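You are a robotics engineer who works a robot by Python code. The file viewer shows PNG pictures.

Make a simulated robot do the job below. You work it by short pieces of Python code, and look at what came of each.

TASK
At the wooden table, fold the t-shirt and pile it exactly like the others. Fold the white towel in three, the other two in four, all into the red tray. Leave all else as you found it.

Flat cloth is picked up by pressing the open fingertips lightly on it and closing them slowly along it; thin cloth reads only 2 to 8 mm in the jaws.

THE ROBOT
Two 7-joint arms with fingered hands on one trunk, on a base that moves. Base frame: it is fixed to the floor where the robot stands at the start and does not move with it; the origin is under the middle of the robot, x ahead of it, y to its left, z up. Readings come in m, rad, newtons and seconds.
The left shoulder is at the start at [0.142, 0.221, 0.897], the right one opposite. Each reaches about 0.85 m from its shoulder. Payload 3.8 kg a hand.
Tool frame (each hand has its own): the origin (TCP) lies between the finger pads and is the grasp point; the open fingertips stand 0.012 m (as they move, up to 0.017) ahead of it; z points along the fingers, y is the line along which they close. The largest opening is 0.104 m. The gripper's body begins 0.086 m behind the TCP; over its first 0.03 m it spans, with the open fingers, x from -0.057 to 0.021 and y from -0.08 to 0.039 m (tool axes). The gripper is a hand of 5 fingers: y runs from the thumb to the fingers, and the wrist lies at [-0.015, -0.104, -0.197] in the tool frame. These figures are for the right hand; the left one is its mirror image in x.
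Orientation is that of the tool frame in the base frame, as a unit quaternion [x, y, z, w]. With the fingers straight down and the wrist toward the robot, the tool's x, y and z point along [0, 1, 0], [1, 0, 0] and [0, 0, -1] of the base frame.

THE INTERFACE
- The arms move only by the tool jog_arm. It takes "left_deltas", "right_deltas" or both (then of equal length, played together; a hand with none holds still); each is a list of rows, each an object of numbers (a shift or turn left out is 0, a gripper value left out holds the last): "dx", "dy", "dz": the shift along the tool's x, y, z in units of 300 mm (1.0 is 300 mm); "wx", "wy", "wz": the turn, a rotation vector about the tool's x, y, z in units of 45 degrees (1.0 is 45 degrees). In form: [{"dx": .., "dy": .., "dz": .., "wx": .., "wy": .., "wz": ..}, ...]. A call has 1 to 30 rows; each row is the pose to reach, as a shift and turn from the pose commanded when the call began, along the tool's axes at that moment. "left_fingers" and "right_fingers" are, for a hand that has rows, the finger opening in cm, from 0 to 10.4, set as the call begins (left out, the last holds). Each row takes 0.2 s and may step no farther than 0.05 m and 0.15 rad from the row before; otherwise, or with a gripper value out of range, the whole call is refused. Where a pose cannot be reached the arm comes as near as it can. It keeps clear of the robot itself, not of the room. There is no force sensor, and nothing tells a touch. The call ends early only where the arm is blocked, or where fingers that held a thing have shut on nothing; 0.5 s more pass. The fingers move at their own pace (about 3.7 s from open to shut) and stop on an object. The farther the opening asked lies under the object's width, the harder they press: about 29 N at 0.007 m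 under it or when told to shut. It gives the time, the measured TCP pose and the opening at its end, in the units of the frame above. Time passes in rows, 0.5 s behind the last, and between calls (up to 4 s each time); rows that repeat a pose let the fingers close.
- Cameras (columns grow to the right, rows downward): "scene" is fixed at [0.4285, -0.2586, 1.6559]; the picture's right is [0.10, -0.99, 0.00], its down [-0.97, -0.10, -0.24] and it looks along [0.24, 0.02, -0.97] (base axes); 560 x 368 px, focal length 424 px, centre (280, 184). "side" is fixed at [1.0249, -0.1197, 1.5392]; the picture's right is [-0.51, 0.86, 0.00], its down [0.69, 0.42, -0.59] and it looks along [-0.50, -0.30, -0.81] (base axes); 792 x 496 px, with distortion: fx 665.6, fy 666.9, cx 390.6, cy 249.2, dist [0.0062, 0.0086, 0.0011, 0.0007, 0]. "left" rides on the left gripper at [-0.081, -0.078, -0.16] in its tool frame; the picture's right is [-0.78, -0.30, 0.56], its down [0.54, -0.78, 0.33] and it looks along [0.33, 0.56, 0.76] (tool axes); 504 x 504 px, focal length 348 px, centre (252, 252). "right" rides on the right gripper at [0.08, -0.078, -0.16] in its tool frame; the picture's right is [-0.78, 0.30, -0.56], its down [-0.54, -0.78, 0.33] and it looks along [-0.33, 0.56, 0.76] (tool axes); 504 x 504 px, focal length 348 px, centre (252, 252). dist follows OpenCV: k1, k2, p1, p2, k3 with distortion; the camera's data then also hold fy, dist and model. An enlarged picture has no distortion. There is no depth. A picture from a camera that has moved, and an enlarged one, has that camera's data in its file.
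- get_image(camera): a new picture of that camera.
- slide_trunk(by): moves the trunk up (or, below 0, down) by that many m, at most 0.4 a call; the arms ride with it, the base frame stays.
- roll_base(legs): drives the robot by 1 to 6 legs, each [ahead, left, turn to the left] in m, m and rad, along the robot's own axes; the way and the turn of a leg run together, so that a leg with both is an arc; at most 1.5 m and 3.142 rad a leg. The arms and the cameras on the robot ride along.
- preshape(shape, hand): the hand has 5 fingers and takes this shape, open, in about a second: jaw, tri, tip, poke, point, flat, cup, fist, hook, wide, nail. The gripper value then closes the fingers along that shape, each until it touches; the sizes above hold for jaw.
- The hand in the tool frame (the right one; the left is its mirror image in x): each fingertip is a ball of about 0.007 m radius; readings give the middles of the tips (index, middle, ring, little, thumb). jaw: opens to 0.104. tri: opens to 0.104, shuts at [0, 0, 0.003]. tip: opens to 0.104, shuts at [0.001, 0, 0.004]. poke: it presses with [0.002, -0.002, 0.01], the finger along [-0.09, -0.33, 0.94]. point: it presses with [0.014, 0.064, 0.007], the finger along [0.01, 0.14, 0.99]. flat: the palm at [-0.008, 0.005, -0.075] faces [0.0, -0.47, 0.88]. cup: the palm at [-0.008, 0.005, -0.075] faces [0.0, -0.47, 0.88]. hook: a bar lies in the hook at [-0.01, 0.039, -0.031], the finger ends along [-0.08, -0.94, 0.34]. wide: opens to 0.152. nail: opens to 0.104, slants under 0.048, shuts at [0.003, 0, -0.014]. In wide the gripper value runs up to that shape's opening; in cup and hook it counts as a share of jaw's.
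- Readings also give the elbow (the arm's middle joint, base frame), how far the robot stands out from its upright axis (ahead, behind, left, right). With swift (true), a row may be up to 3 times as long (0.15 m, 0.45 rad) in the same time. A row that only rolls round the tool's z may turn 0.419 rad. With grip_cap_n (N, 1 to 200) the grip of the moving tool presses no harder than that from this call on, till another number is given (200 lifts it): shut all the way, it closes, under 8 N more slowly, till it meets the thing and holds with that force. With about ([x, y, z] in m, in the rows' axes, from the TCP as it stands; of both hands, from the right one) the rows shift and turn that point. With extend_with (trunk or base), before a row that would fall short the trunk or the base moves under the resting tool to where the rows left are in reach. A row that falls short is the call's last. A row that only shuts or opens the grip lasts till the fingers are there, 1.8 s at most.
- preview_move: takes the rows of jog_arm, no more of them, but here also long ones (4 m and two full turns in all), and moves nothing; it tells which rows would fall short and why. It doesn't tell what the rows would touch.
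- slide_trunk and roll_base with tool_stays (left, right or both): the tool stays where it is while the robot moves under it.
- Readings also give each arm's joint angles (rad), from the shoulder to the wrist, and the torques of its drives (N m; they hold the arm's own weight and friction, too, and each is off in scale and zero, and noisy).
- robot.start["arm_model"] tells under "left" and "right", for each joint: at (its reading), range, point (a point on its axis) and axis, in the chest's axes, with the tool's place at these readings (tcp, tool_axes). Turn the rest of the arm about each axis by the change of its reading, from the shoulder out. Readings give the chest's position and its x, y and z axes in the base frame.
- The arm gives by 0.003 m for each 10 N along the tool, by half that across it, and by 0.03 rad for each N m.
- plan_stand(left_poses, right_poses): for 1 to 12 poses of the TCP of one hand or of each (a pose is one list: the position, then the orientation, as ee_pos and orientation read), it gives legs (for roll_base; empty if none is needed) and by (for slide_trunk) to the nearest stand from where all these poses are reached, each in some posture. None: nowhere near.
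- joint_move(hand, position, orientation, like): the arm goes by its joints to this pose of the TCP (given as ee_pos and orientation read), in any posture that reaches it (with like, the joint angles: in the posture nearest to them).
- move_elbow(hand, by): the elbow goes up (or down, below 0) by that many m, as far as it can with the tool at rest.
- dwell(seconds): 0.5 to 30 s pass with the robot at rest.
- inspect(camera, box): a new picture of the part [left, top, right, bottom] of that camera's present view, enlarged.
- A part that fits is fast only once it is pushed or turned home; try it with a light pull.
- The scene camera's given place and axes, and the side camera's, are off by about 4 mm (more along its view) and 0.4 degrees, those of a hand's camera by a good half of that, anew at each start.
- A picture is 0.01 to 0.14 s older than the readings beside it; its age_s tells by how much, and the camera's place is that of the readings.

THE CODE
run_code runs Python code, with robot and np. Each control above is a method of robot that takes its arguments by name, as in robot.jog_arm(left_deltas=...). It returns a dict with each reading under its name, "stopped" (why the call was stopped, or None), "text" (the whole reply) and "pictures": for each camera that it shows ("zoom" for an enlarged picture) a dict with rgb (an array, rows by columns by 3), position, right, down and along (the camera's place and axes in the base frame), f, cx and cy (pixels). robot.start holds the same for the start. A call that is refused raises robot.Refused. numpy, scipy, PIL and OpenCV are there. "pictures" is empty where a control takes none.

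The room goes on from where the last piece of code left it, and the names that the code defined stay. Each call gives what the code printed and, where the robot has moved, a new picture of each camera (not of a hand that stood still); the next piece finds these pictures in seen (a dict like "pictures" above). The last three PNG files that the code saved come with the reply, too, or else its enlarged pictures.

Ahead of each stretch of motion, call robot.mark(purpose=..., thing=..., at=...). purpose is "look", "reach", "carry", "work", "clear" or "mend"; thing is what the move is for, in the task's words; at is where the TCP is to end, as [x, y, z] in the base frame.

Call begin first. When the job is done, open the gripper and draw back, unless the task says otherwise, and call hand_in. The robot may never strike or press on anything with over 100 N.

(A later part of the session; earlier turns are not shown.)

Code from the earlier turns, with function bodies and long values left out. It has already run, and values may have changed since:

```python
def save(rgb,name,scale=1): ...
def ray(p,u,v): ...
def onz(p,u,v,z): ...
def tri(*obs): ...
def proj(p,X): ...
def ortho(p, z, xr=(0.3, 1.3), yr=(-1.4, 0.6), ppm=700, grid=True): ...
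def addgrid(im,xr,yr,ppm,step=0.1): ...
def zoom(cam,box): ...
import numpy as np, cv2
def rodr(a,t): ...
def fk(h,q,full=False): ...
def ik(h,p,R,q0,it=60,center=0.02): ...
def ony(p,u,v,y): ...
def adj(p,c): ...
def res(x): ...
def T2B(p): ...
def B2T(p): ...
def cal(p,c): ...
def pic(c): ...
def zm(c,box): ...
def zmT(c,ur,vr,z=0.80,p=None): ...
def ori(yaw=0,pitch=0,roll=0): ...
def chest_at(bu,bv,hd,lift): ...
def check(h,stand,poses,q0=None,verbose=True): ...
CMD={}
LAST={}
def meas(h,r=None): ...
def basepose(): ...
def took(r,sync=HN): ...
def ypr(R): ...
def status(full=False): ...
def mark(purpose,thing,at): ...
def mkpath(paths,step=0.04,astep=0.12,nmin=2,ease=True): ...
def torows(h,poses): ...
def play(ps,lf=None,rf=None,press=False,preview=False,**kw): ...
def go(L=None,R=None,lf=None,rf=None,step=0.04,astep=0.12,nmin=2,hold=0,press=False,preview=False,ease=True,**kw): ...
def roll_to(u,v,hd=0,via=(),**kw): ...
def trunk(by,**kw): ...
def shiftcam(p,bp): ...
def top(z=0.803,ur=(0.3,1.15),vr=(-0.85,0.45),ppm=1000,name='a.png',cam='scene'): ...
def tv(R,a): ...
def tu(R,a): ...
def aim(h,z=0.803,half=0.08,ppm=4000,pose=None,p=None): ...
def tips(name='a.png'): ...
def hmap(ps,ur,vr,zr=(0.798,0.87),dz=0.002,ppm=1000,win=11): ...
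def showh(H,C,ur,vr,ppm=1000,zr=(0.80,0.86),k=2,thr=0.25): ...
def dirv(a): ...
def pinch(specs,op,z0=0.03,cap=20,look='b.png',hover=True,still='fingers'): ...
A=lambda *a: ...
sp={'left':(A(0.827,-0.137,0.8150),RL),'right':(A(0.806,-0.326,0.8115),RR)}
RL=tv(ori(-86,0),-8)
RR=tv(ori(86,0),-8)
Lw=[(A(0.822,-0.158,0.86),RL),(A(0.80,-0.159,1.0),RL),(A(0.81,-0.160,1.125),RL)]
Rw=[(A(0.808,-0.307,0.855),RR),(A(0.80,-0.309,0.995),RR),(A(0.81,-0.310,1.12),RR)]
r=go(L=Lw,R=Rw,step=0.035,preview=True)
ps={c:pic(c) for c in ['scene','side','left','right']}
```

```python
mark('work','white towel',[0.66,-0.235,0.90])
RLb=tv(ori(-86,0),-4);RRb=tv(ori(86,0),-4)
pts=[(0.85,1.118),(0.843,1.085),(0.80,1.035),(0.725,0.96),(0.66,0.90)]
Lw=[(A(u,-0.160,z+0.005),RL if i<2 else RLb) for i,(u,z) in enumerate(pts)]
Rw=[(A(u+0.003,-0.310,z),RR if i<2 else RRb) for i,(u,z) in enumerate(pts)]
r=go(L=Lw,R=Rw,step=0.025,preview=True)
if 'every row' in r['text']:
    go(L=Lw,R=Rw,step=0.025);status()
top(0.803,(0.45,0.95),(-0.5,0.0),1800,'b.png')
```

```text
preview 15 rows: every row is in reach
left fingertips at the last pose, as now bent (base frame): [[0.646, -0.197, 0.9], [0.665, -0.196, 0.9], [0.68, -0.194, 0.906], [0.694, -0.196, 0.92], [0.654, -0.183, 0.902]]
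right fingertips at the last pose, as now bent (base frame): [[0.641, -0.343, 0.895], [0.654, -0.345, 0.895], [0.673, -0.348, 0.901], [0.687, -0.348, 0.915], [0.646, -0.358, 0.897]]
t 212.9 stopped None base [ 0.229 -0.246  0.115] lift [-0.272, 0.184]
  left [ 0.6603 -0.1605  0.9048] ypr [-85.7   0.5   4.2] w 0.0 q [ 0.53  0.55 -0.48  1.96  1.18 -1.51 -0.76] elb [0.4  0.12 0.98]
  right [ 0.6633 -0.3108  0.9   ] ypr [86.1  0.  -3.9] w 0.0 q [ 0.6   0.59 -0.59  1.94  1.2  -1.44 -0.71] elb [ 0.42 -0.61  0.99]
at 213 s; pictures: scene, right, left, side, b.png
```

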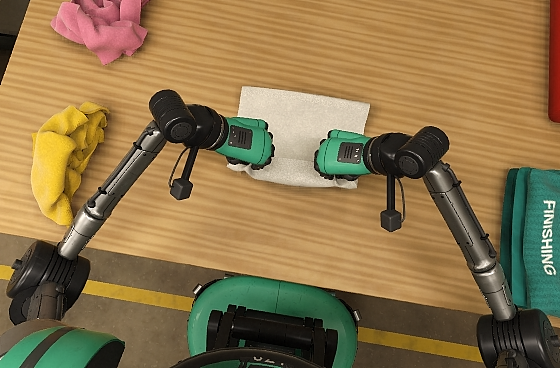

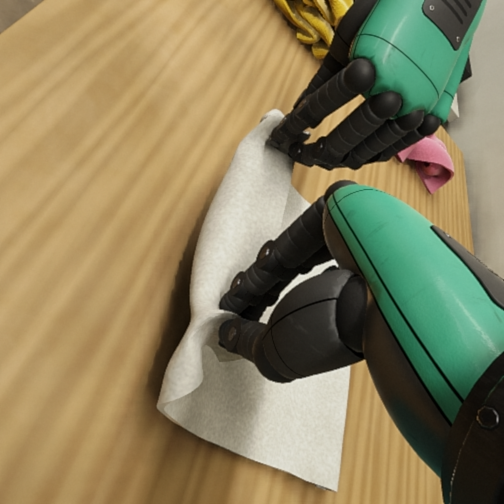

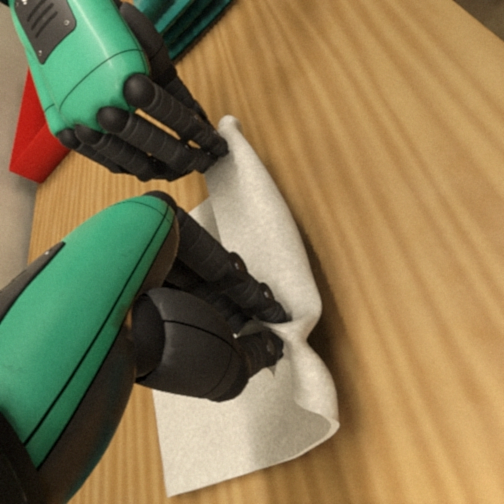

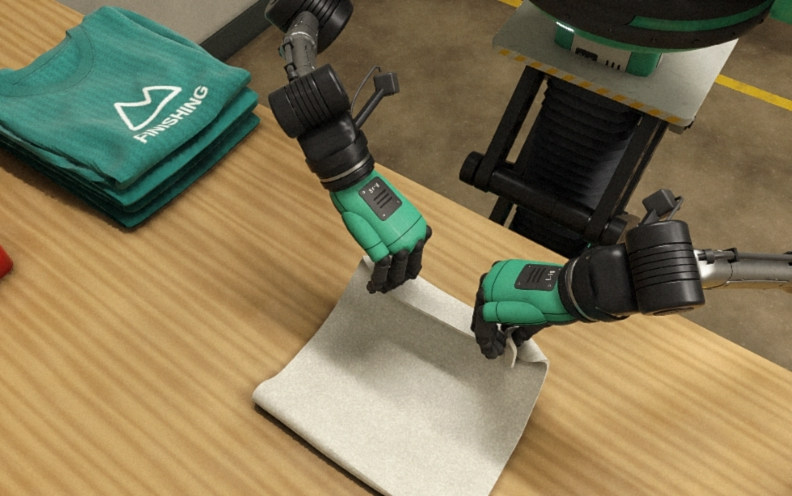

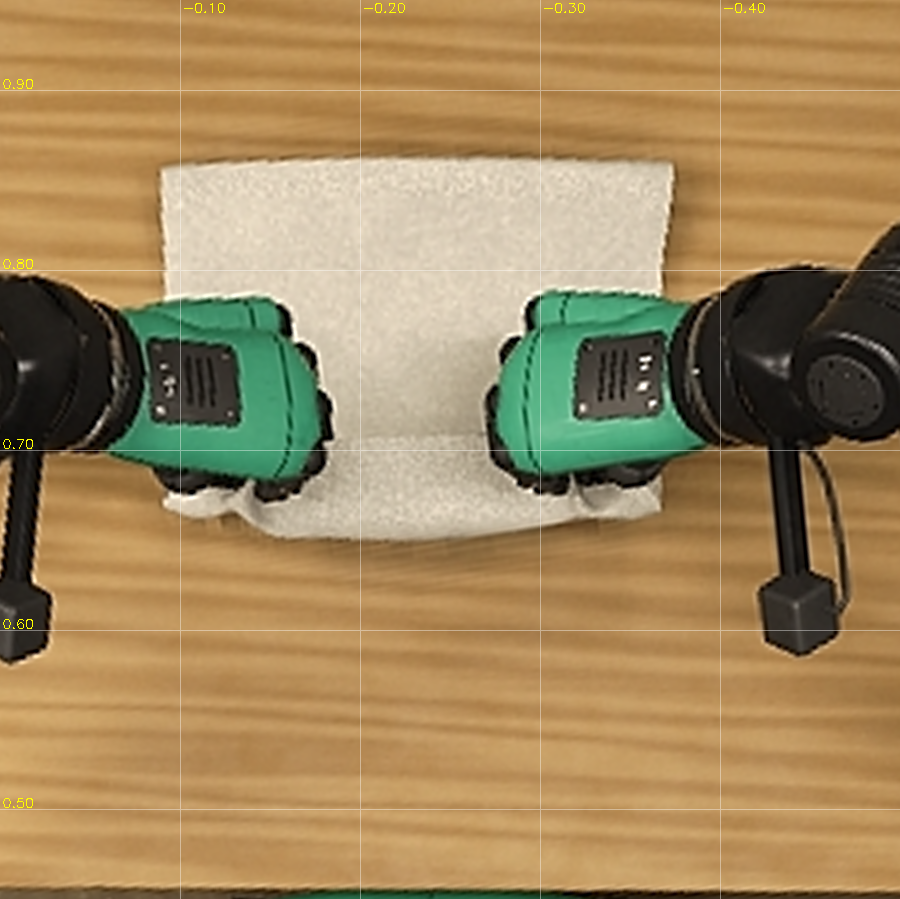

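```python
save(zm('side',[230,340,420,496])['rgb'],'a.png',1.5)
z1=zm('left',[140,380,264,504]);z2=zm('right',[240,380,364,504])
save(np.hstack([z1['rgb'],z2['rgb']]),'b.png',1.3)
save(zmT('scene',(0.76,0.88),(-0.40,-0.06),0.81)['rgb'],'c.png',2)
```

```text
at 213 s; pictures: a.png, b.png, c.png
```

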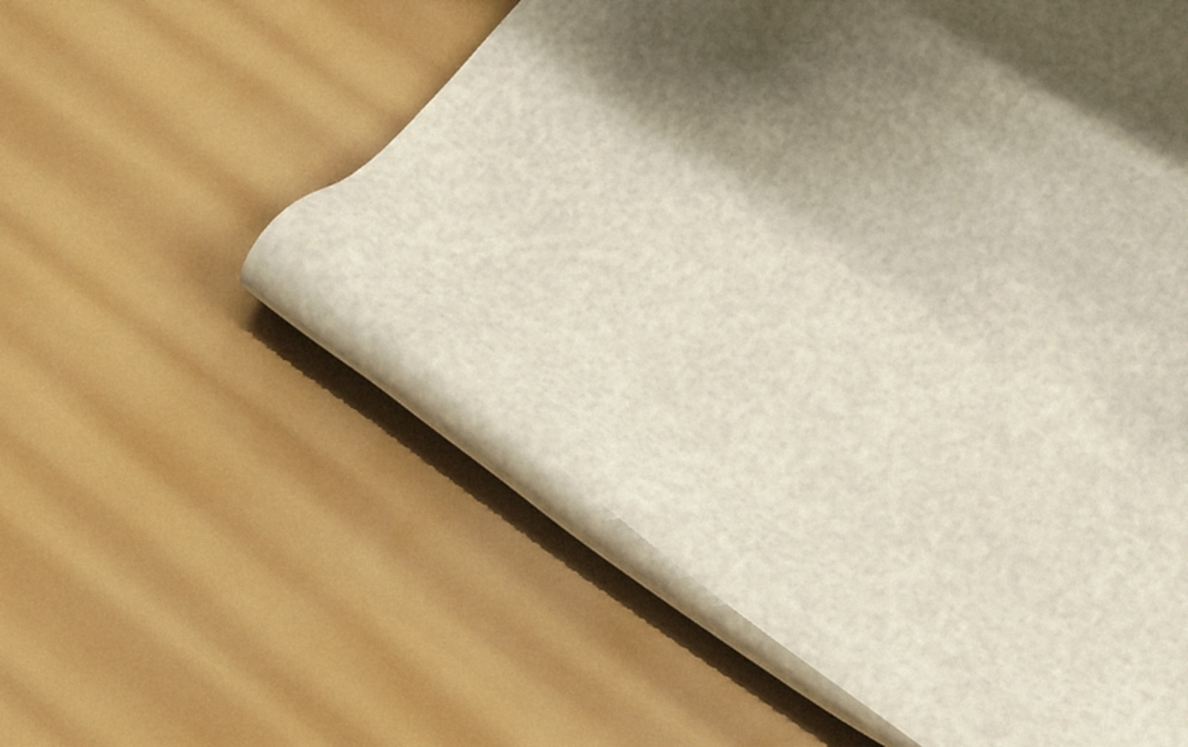

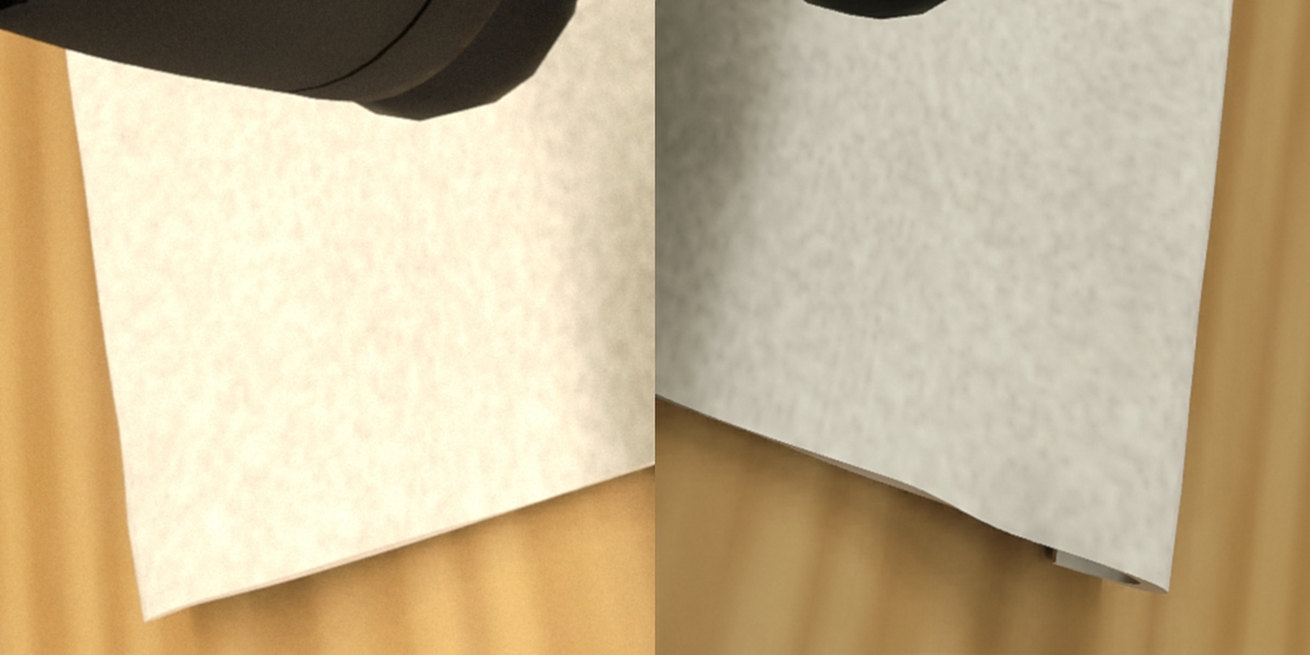

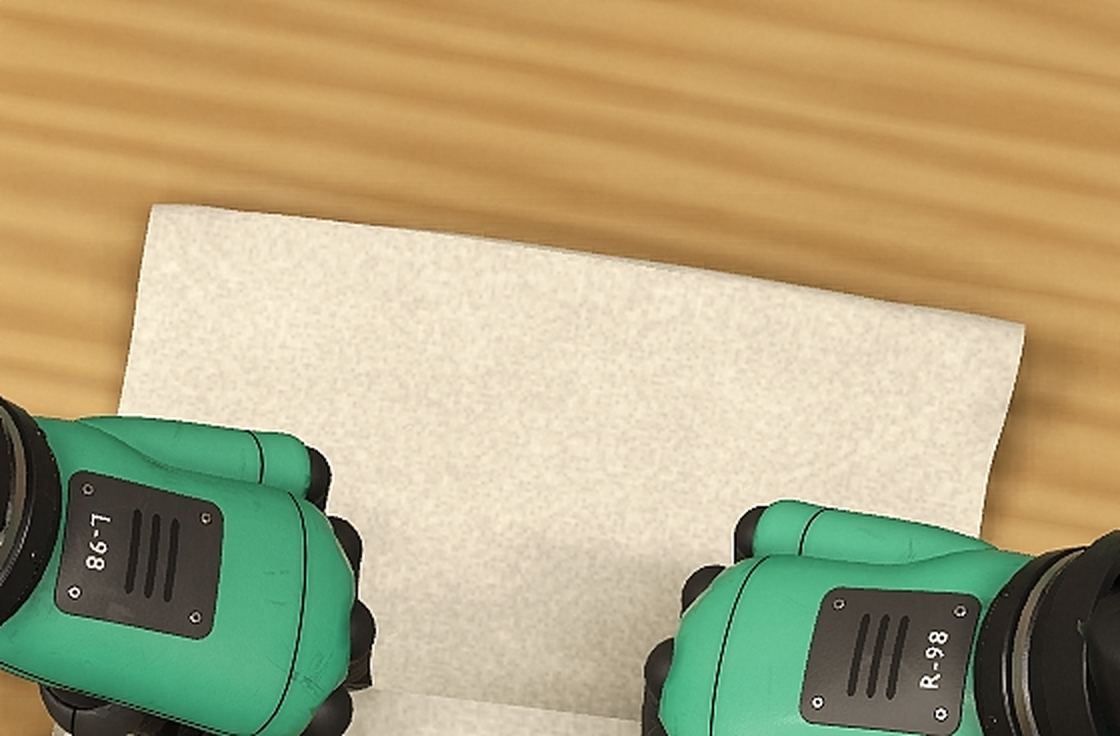

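```python
mark('work','white towel',[0.585,-0.235,0.90])
roll_to(0.15,-0.246,0)
status()
top(0.803,(0.45,0.95),(-0.5,0.0),1800,'b.png')
save(zm('side',[270,200,620,496])['rgb'],'a.png',1.5)
```

```text
t 214.7 stopped None base [ 0.154 -0.244  0.172] lift [-0.272, 0.184]
  left [ 0.5819 -0.1611  0.9044] ypr [-85.8   0.5   4.1] w 0.0 q [ 0.53  0.55 -0.48  1.96  1.18 -1.51 -0.76] elb [0.32 0.12 0.98]
  right [ 0.5847 -0.3115  0.8991] ypr [86.1  0.1 -4.1] w 0.0 q [ 0.6   0.59 -0.59  1.94  1.2  -1.43 -0.72] elb [ 0.34 -0.61  0.99]
at 215 s; pictures: scene, right, left, side, b.png, a.png
```

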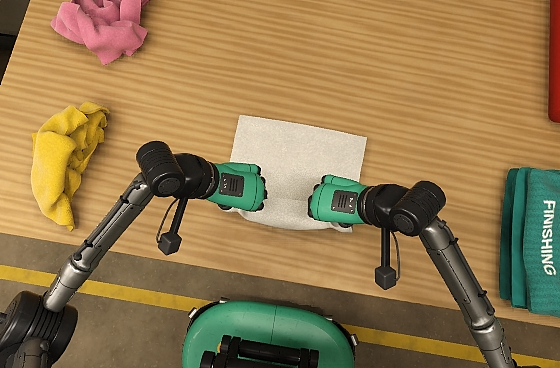

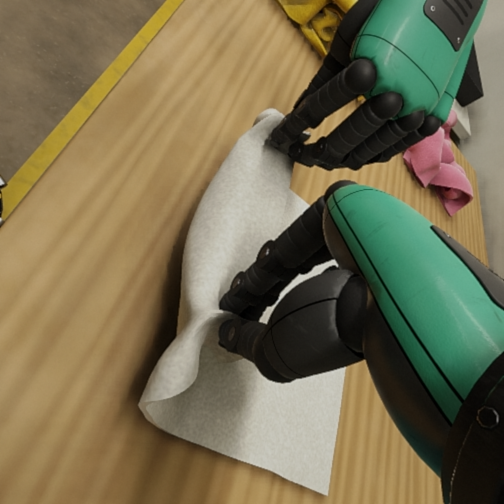

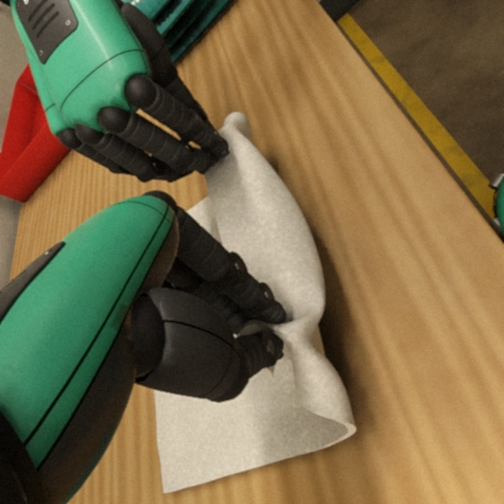

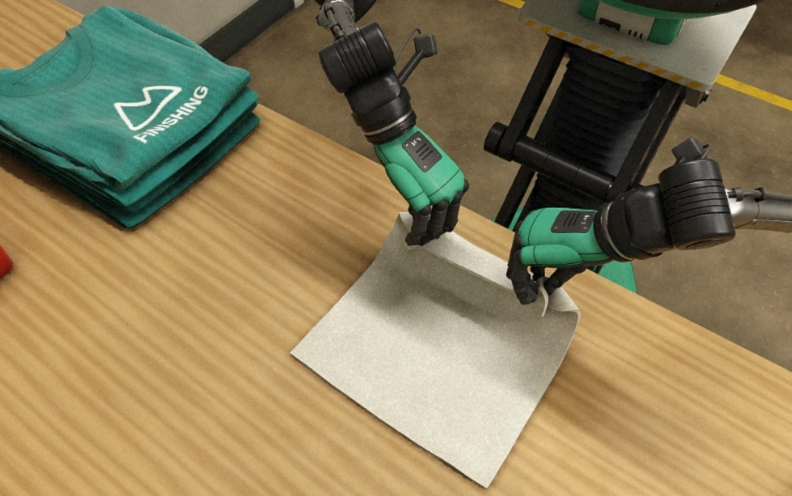

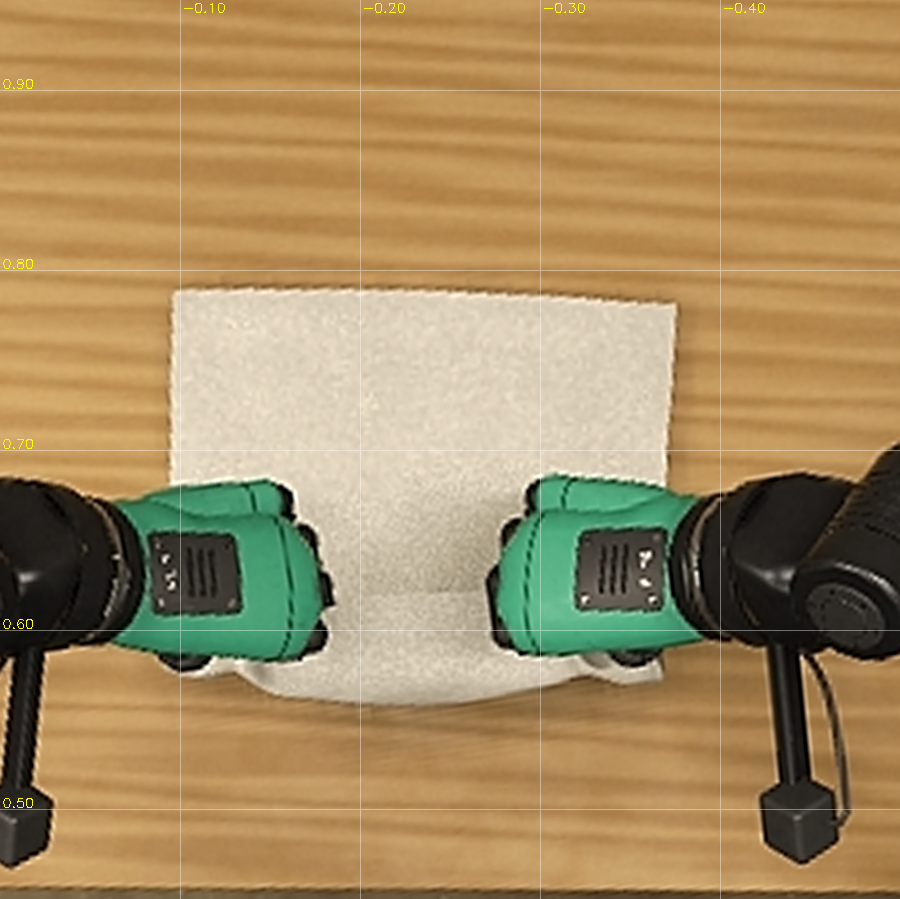

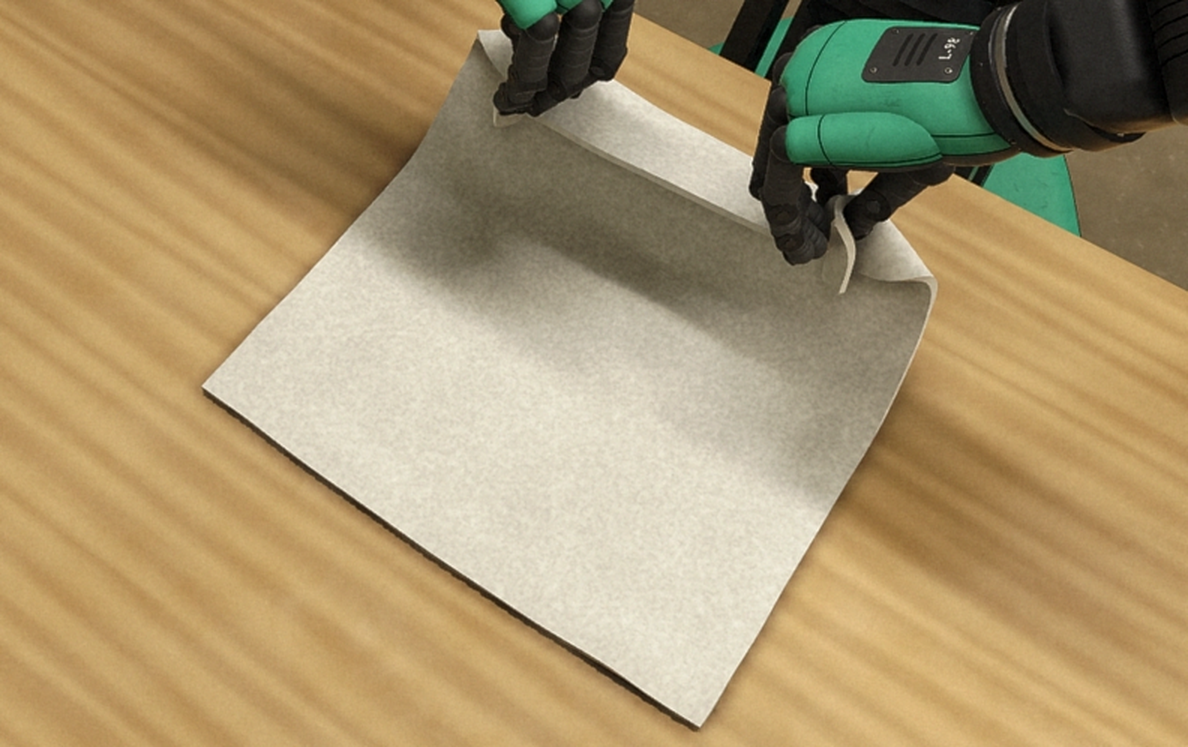

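```python
mark('work','white towel',[0.642,-0.235,0.83])
RLb=tv(ori(-90,1),-3);RRb=tv(ori(88,1),-3)
Lw=[(A(0.615,-0.161,0.872),RLb),(A(0.643,-0.161,0.836),RLb)]
Rw=[(A(0.615,-0.311,0.867),RRb),(A(0.641,-0.311,0.831),RRb)]
go(L=Lw,R=Rw,step=0.018);status()
top(0.806,(0.50,0.85),(-0.43,-0.03),2200,'b.png')
save(zm('side',[270,200,620,496])['rgb'],'a.png',1.5)
```

```text
t 216.5 stopped None base [ 0.154 -0.244  0.172] lift [-0.272, 0.184]
  left [ 0.6426 -0.1617  0.8372] ypr [-90.   1.   3.] w 0.0 q [ 0.64  0.43 -0.56  1.54  1.19 -1.44 -1.06] elb [0.35 0.09 0.98]
  right [ 0.6402 -0.3112  0.8317] ypr [87.6  1.2 -3.2] w 0.0 q [ 0.66  0.48 -0.65  1.57  1.22 -1.34 -0.98] elb [ 0.36 -0.58  0.98]
at 216 s; pictures: scene, right, left, side, b.png, a.png
```

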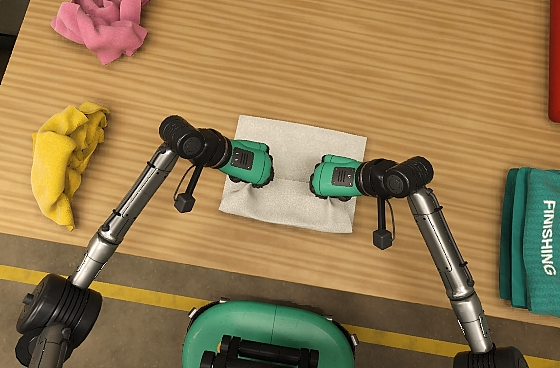

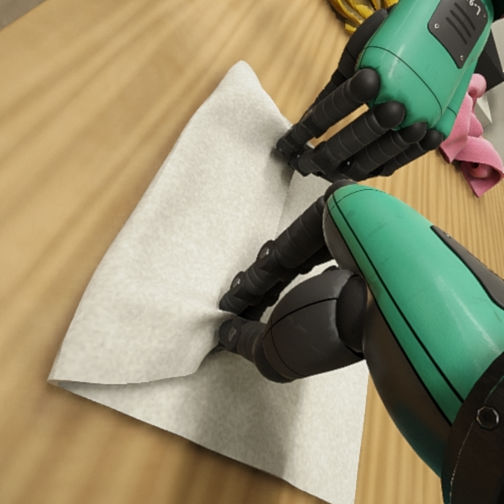

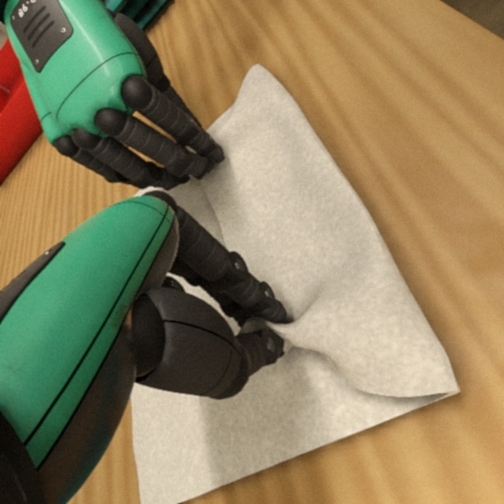

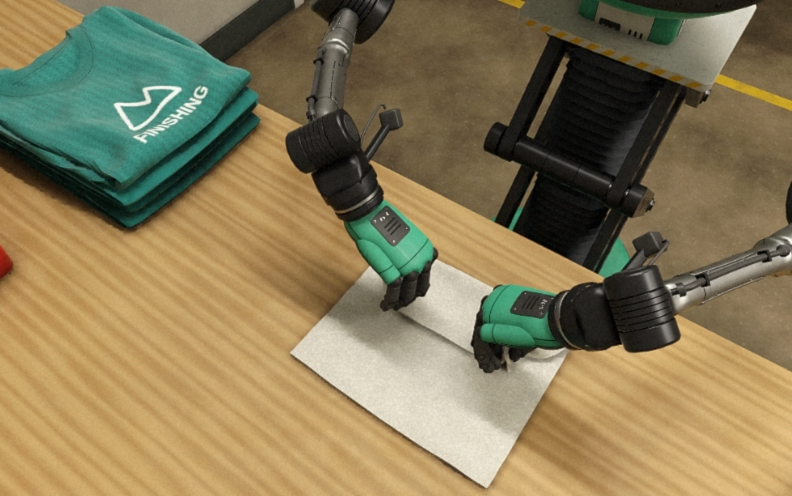

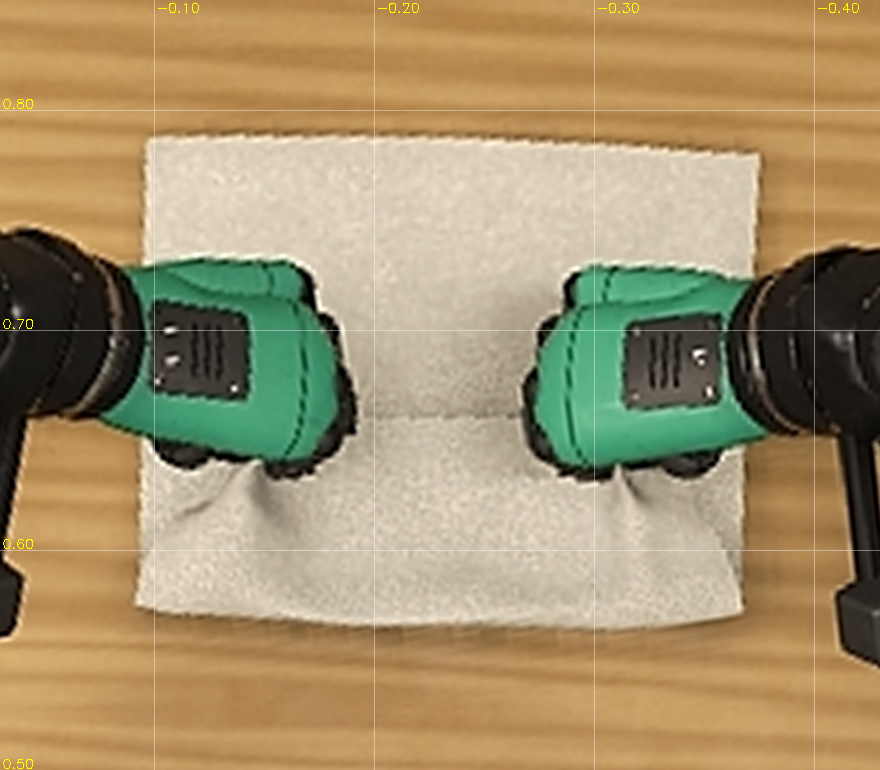

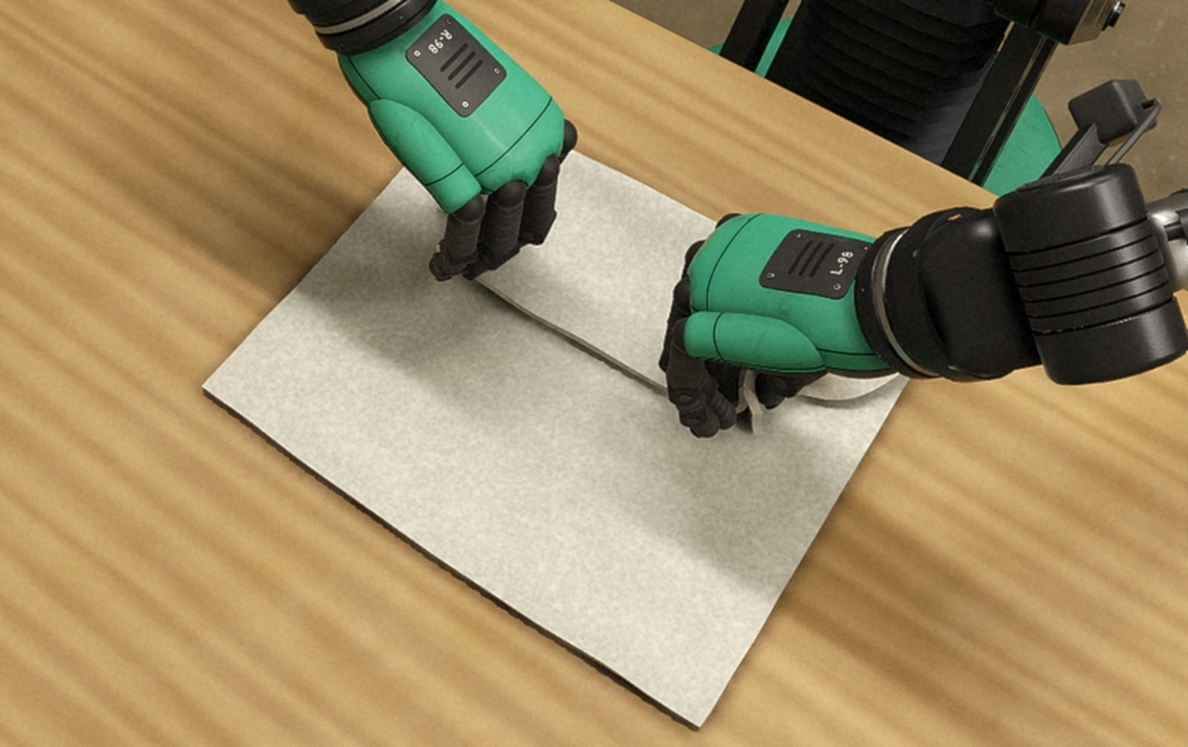

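```python
def unpinch(specs,op,still='fingers',hold=3):
    K={'left':'L','right':'R'};F={'left':'lf','right':'rf'}
    w={}
    for h,(p,R) in specs.items():
        y=R[:,1].copy();y[2]=0;y/=np.linalg.norm(y);s={'fingers':1,'thumb':-1,None:0}[still]
        w[K[h]]=[(p-s*y*op/200*0.9,R)]
    go(**w,**{F[h]:op for h in specs},nmin=int(round(op/2.8/0.2)),ease=False,hold=hold,press=True)
pl=A(0.655,-0.162,0.8235);pr=A(0.652,-0.311,0.819)
go(L=[(pl,RLb)],R=[(pr,RRb)],step=0.012,press=True)
mark('clear','white towel',[0.655,-0.235,0.85])
unpinch({'left':(pl,RLb),'right':(pr,RRb)},4.5,hold=1)
go(L=[(CMD['left'][0]+A(0.003,0.004,0.03),RLb)],R=[(CMD['right'][0]+A(0.003,-0.004,0.03),RRb)],step=0.02)
status()
save(zm('side',[270,200,620,496])['rgb'],'a.png',1.5)
```

```text
off left [-0.0013  0.0009  0.0016] 0.001
  off right [-0.0006  0.0002  0.0019] 0.005
  off left [-0.0005  0.0008  0.    ] 0.001
  off right [0.0004 0.0001 0.0001] 0.012
t 220.7 stopped None base [ 0.154 -0.244  0.172] lift [-0.272, 0.184]
  left [ 0.6576 -0.1373  0.8531] ypr [-90.    0.8   3. ] w 0.0454 q [ 0.69  0.45 -0.52  1.5   1.23 -1.48 -1.09] elb [0.36 0.09 0.99]
  right [ 0.6549 -0.3347  0.8488] ypr [88.7  1.3 -2.8] w 0.0443 q [ 0.71  0.5  -0.61  1.52  1.27 -1.4  -1.03] elb [ 0.37 -0.59  1.  ]
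at 221 s; pictures: scene, right, left, side, a.png
```

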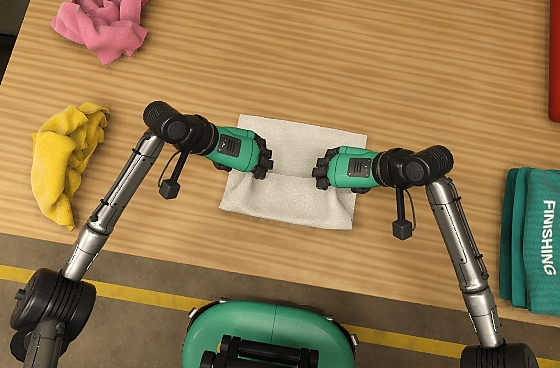

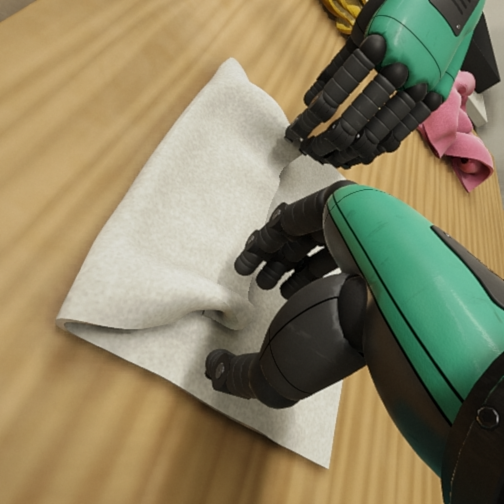

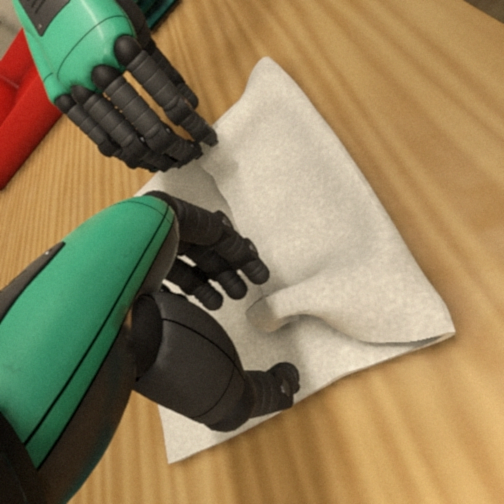

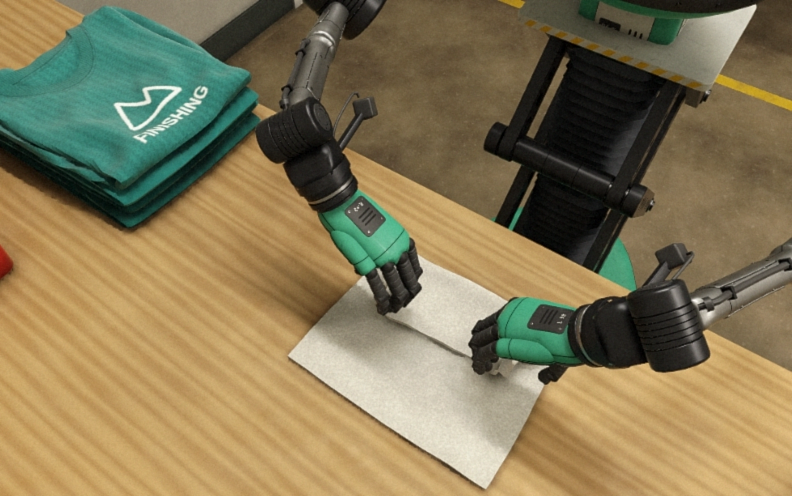

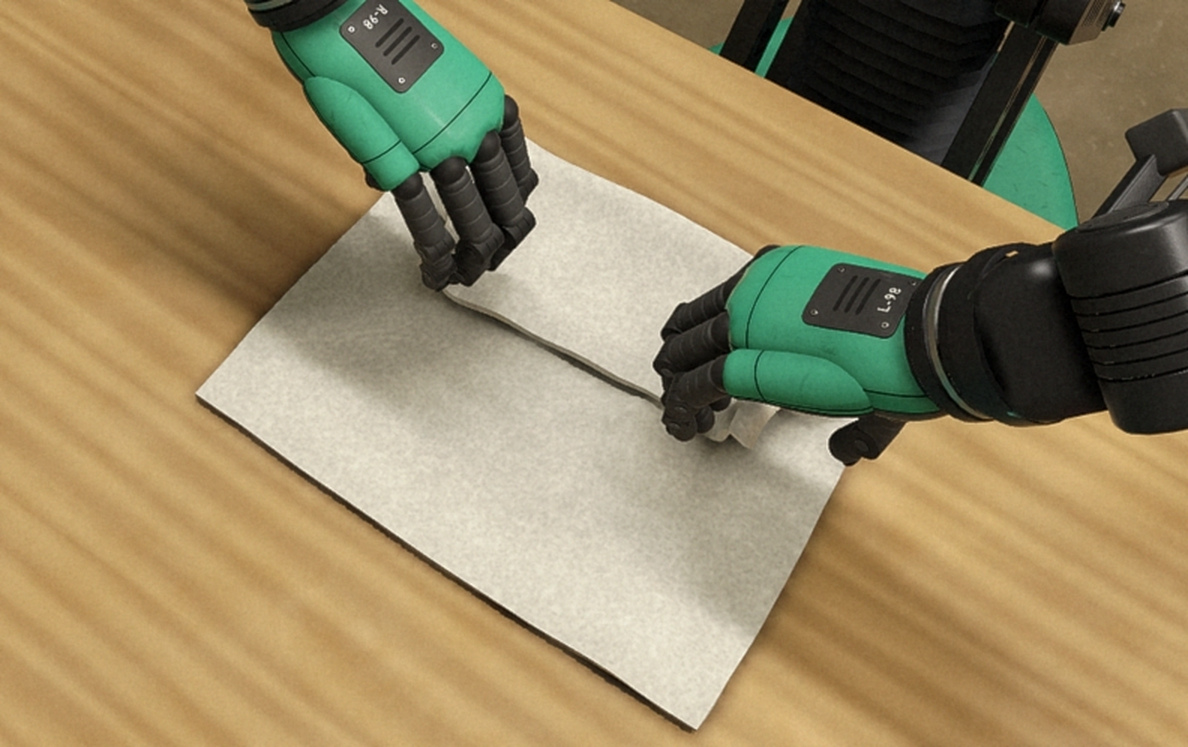

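```python
z1=zm('left',[220,250,380,410]);z2=zm('right',[130,240,290,400])
save(np.hstack([z1['rgb'],z2['rgb']]),'a.png',1.4)
save(np.hstack([aim('left',0.815,0.07),aim('right',0.815,0.07)]),'b.png',1.2)
save(zm('side',[460,320,560,410])['rgb'],'c.png',1.2)
```

```text
at 221 s; pictures: a.png, b.png, c.png
```

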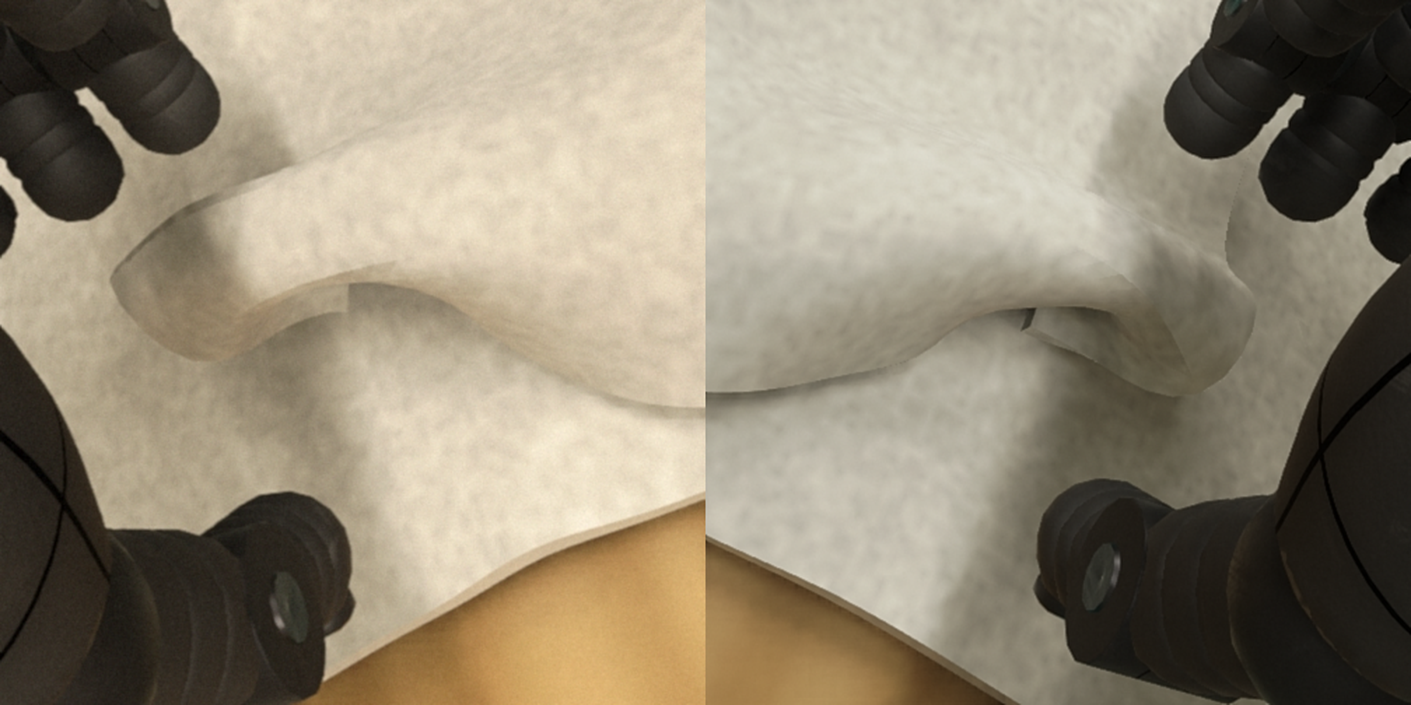

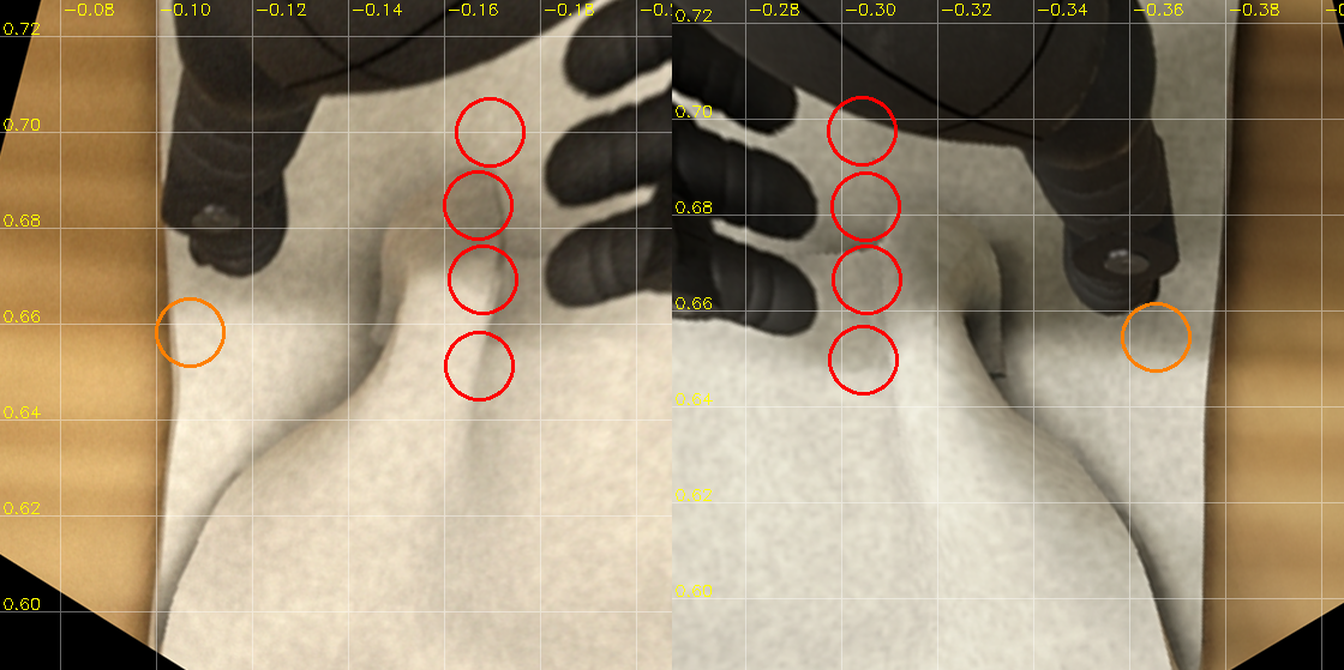

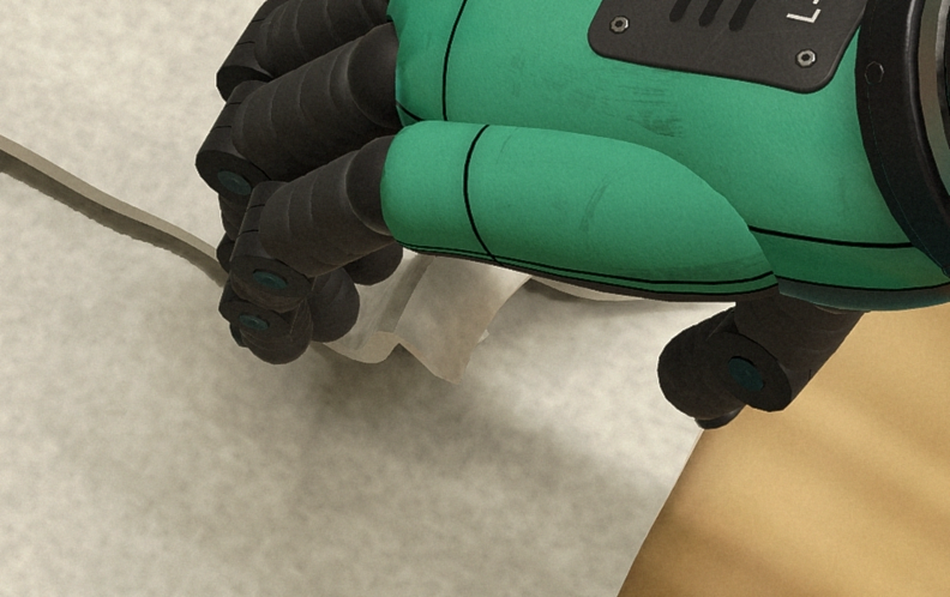

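```python
mark('mend','white towel',[0.655,-0.235,0.86])
pl=A(0.657,-0.156,0.8255);pr=A(0.655,-0.316,0.821)
go(L=[(A(0.657,-0.152,0.84),RLb),(pl,RLb)],R=[(A(0.655,-0.320,0.836),RRb),(pr,RRb)],step=0.02)
go(L=[(pl,RLb)],R=[(pr,RRb)],lf=0,rf=0,nmin=2,press=True,grip_cap_n=20)
print(LAST['left_width'],LAST['right_width'])
go(L=[(pl+A(-0.002,0,0.02),RLb),(pl+A(-0.014,0,0.043),RLb)],R=[(pr+A(-0.002,0,0.02),RRb),(pr+A(-0.014,0,0.043),RRb)],step=0.015)
status(True);tips('a.png')
save(zm('side',[330,220,600,420])['rgb'],'c.png',1.5)
```

```text
off left [ 0.0004 -0.0005  0.0002] 0.003
  off right [0.0005 0.0001 0.0005] 0.005
0.0271 0.0221
t 224.2 stopped None base [ 0.154 -0.244  0.172] lift [-0.272, 0.184]
  left [ 0.6432 -0.1564  0.8681] ypr [-90.1   1.    2.9] w 0.0 q [ 0.68  0.45 -0.54  1.59  1.22 -1.49 -1.01] elb [0.36 0.09 0.99]
    tips [[-0.0035, 0.007, 0.0048], [0.0076, 0.0045, 0.0056], [0.0269, 0.0001, -0.0001], [0.0412, 0.0012, -0.0116], [-0.0029, -0.0097, 0.0037]] tq [14.5, -0.12, 6.52, 4.49, 0.5, 0.07, 0.16]
  right [ 0.6416 -0.3152  0.8651] ypr [88.1  1.3 -3.2] w 0.0 q [ 0.7   0.49 -0.62  1.62  1.24 -1.4  -0.94] elb [ 0.36 -0.59  0.99]
    tips [[0.0079, 0.0046, 0.0051], [-0.0083, 0.006, 0.006], [-0.0264, -0.0014, 0.0013], [-0.0427, 0.0018, -0.0126], [0.0012, -0.0114, 0.0038]] tq [10.53, 1.89, 4.18, 4.59, 0.15, 0.19, -0.04]
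at 224 s; pictures: scene, right, left, side, a.png, c.png
```

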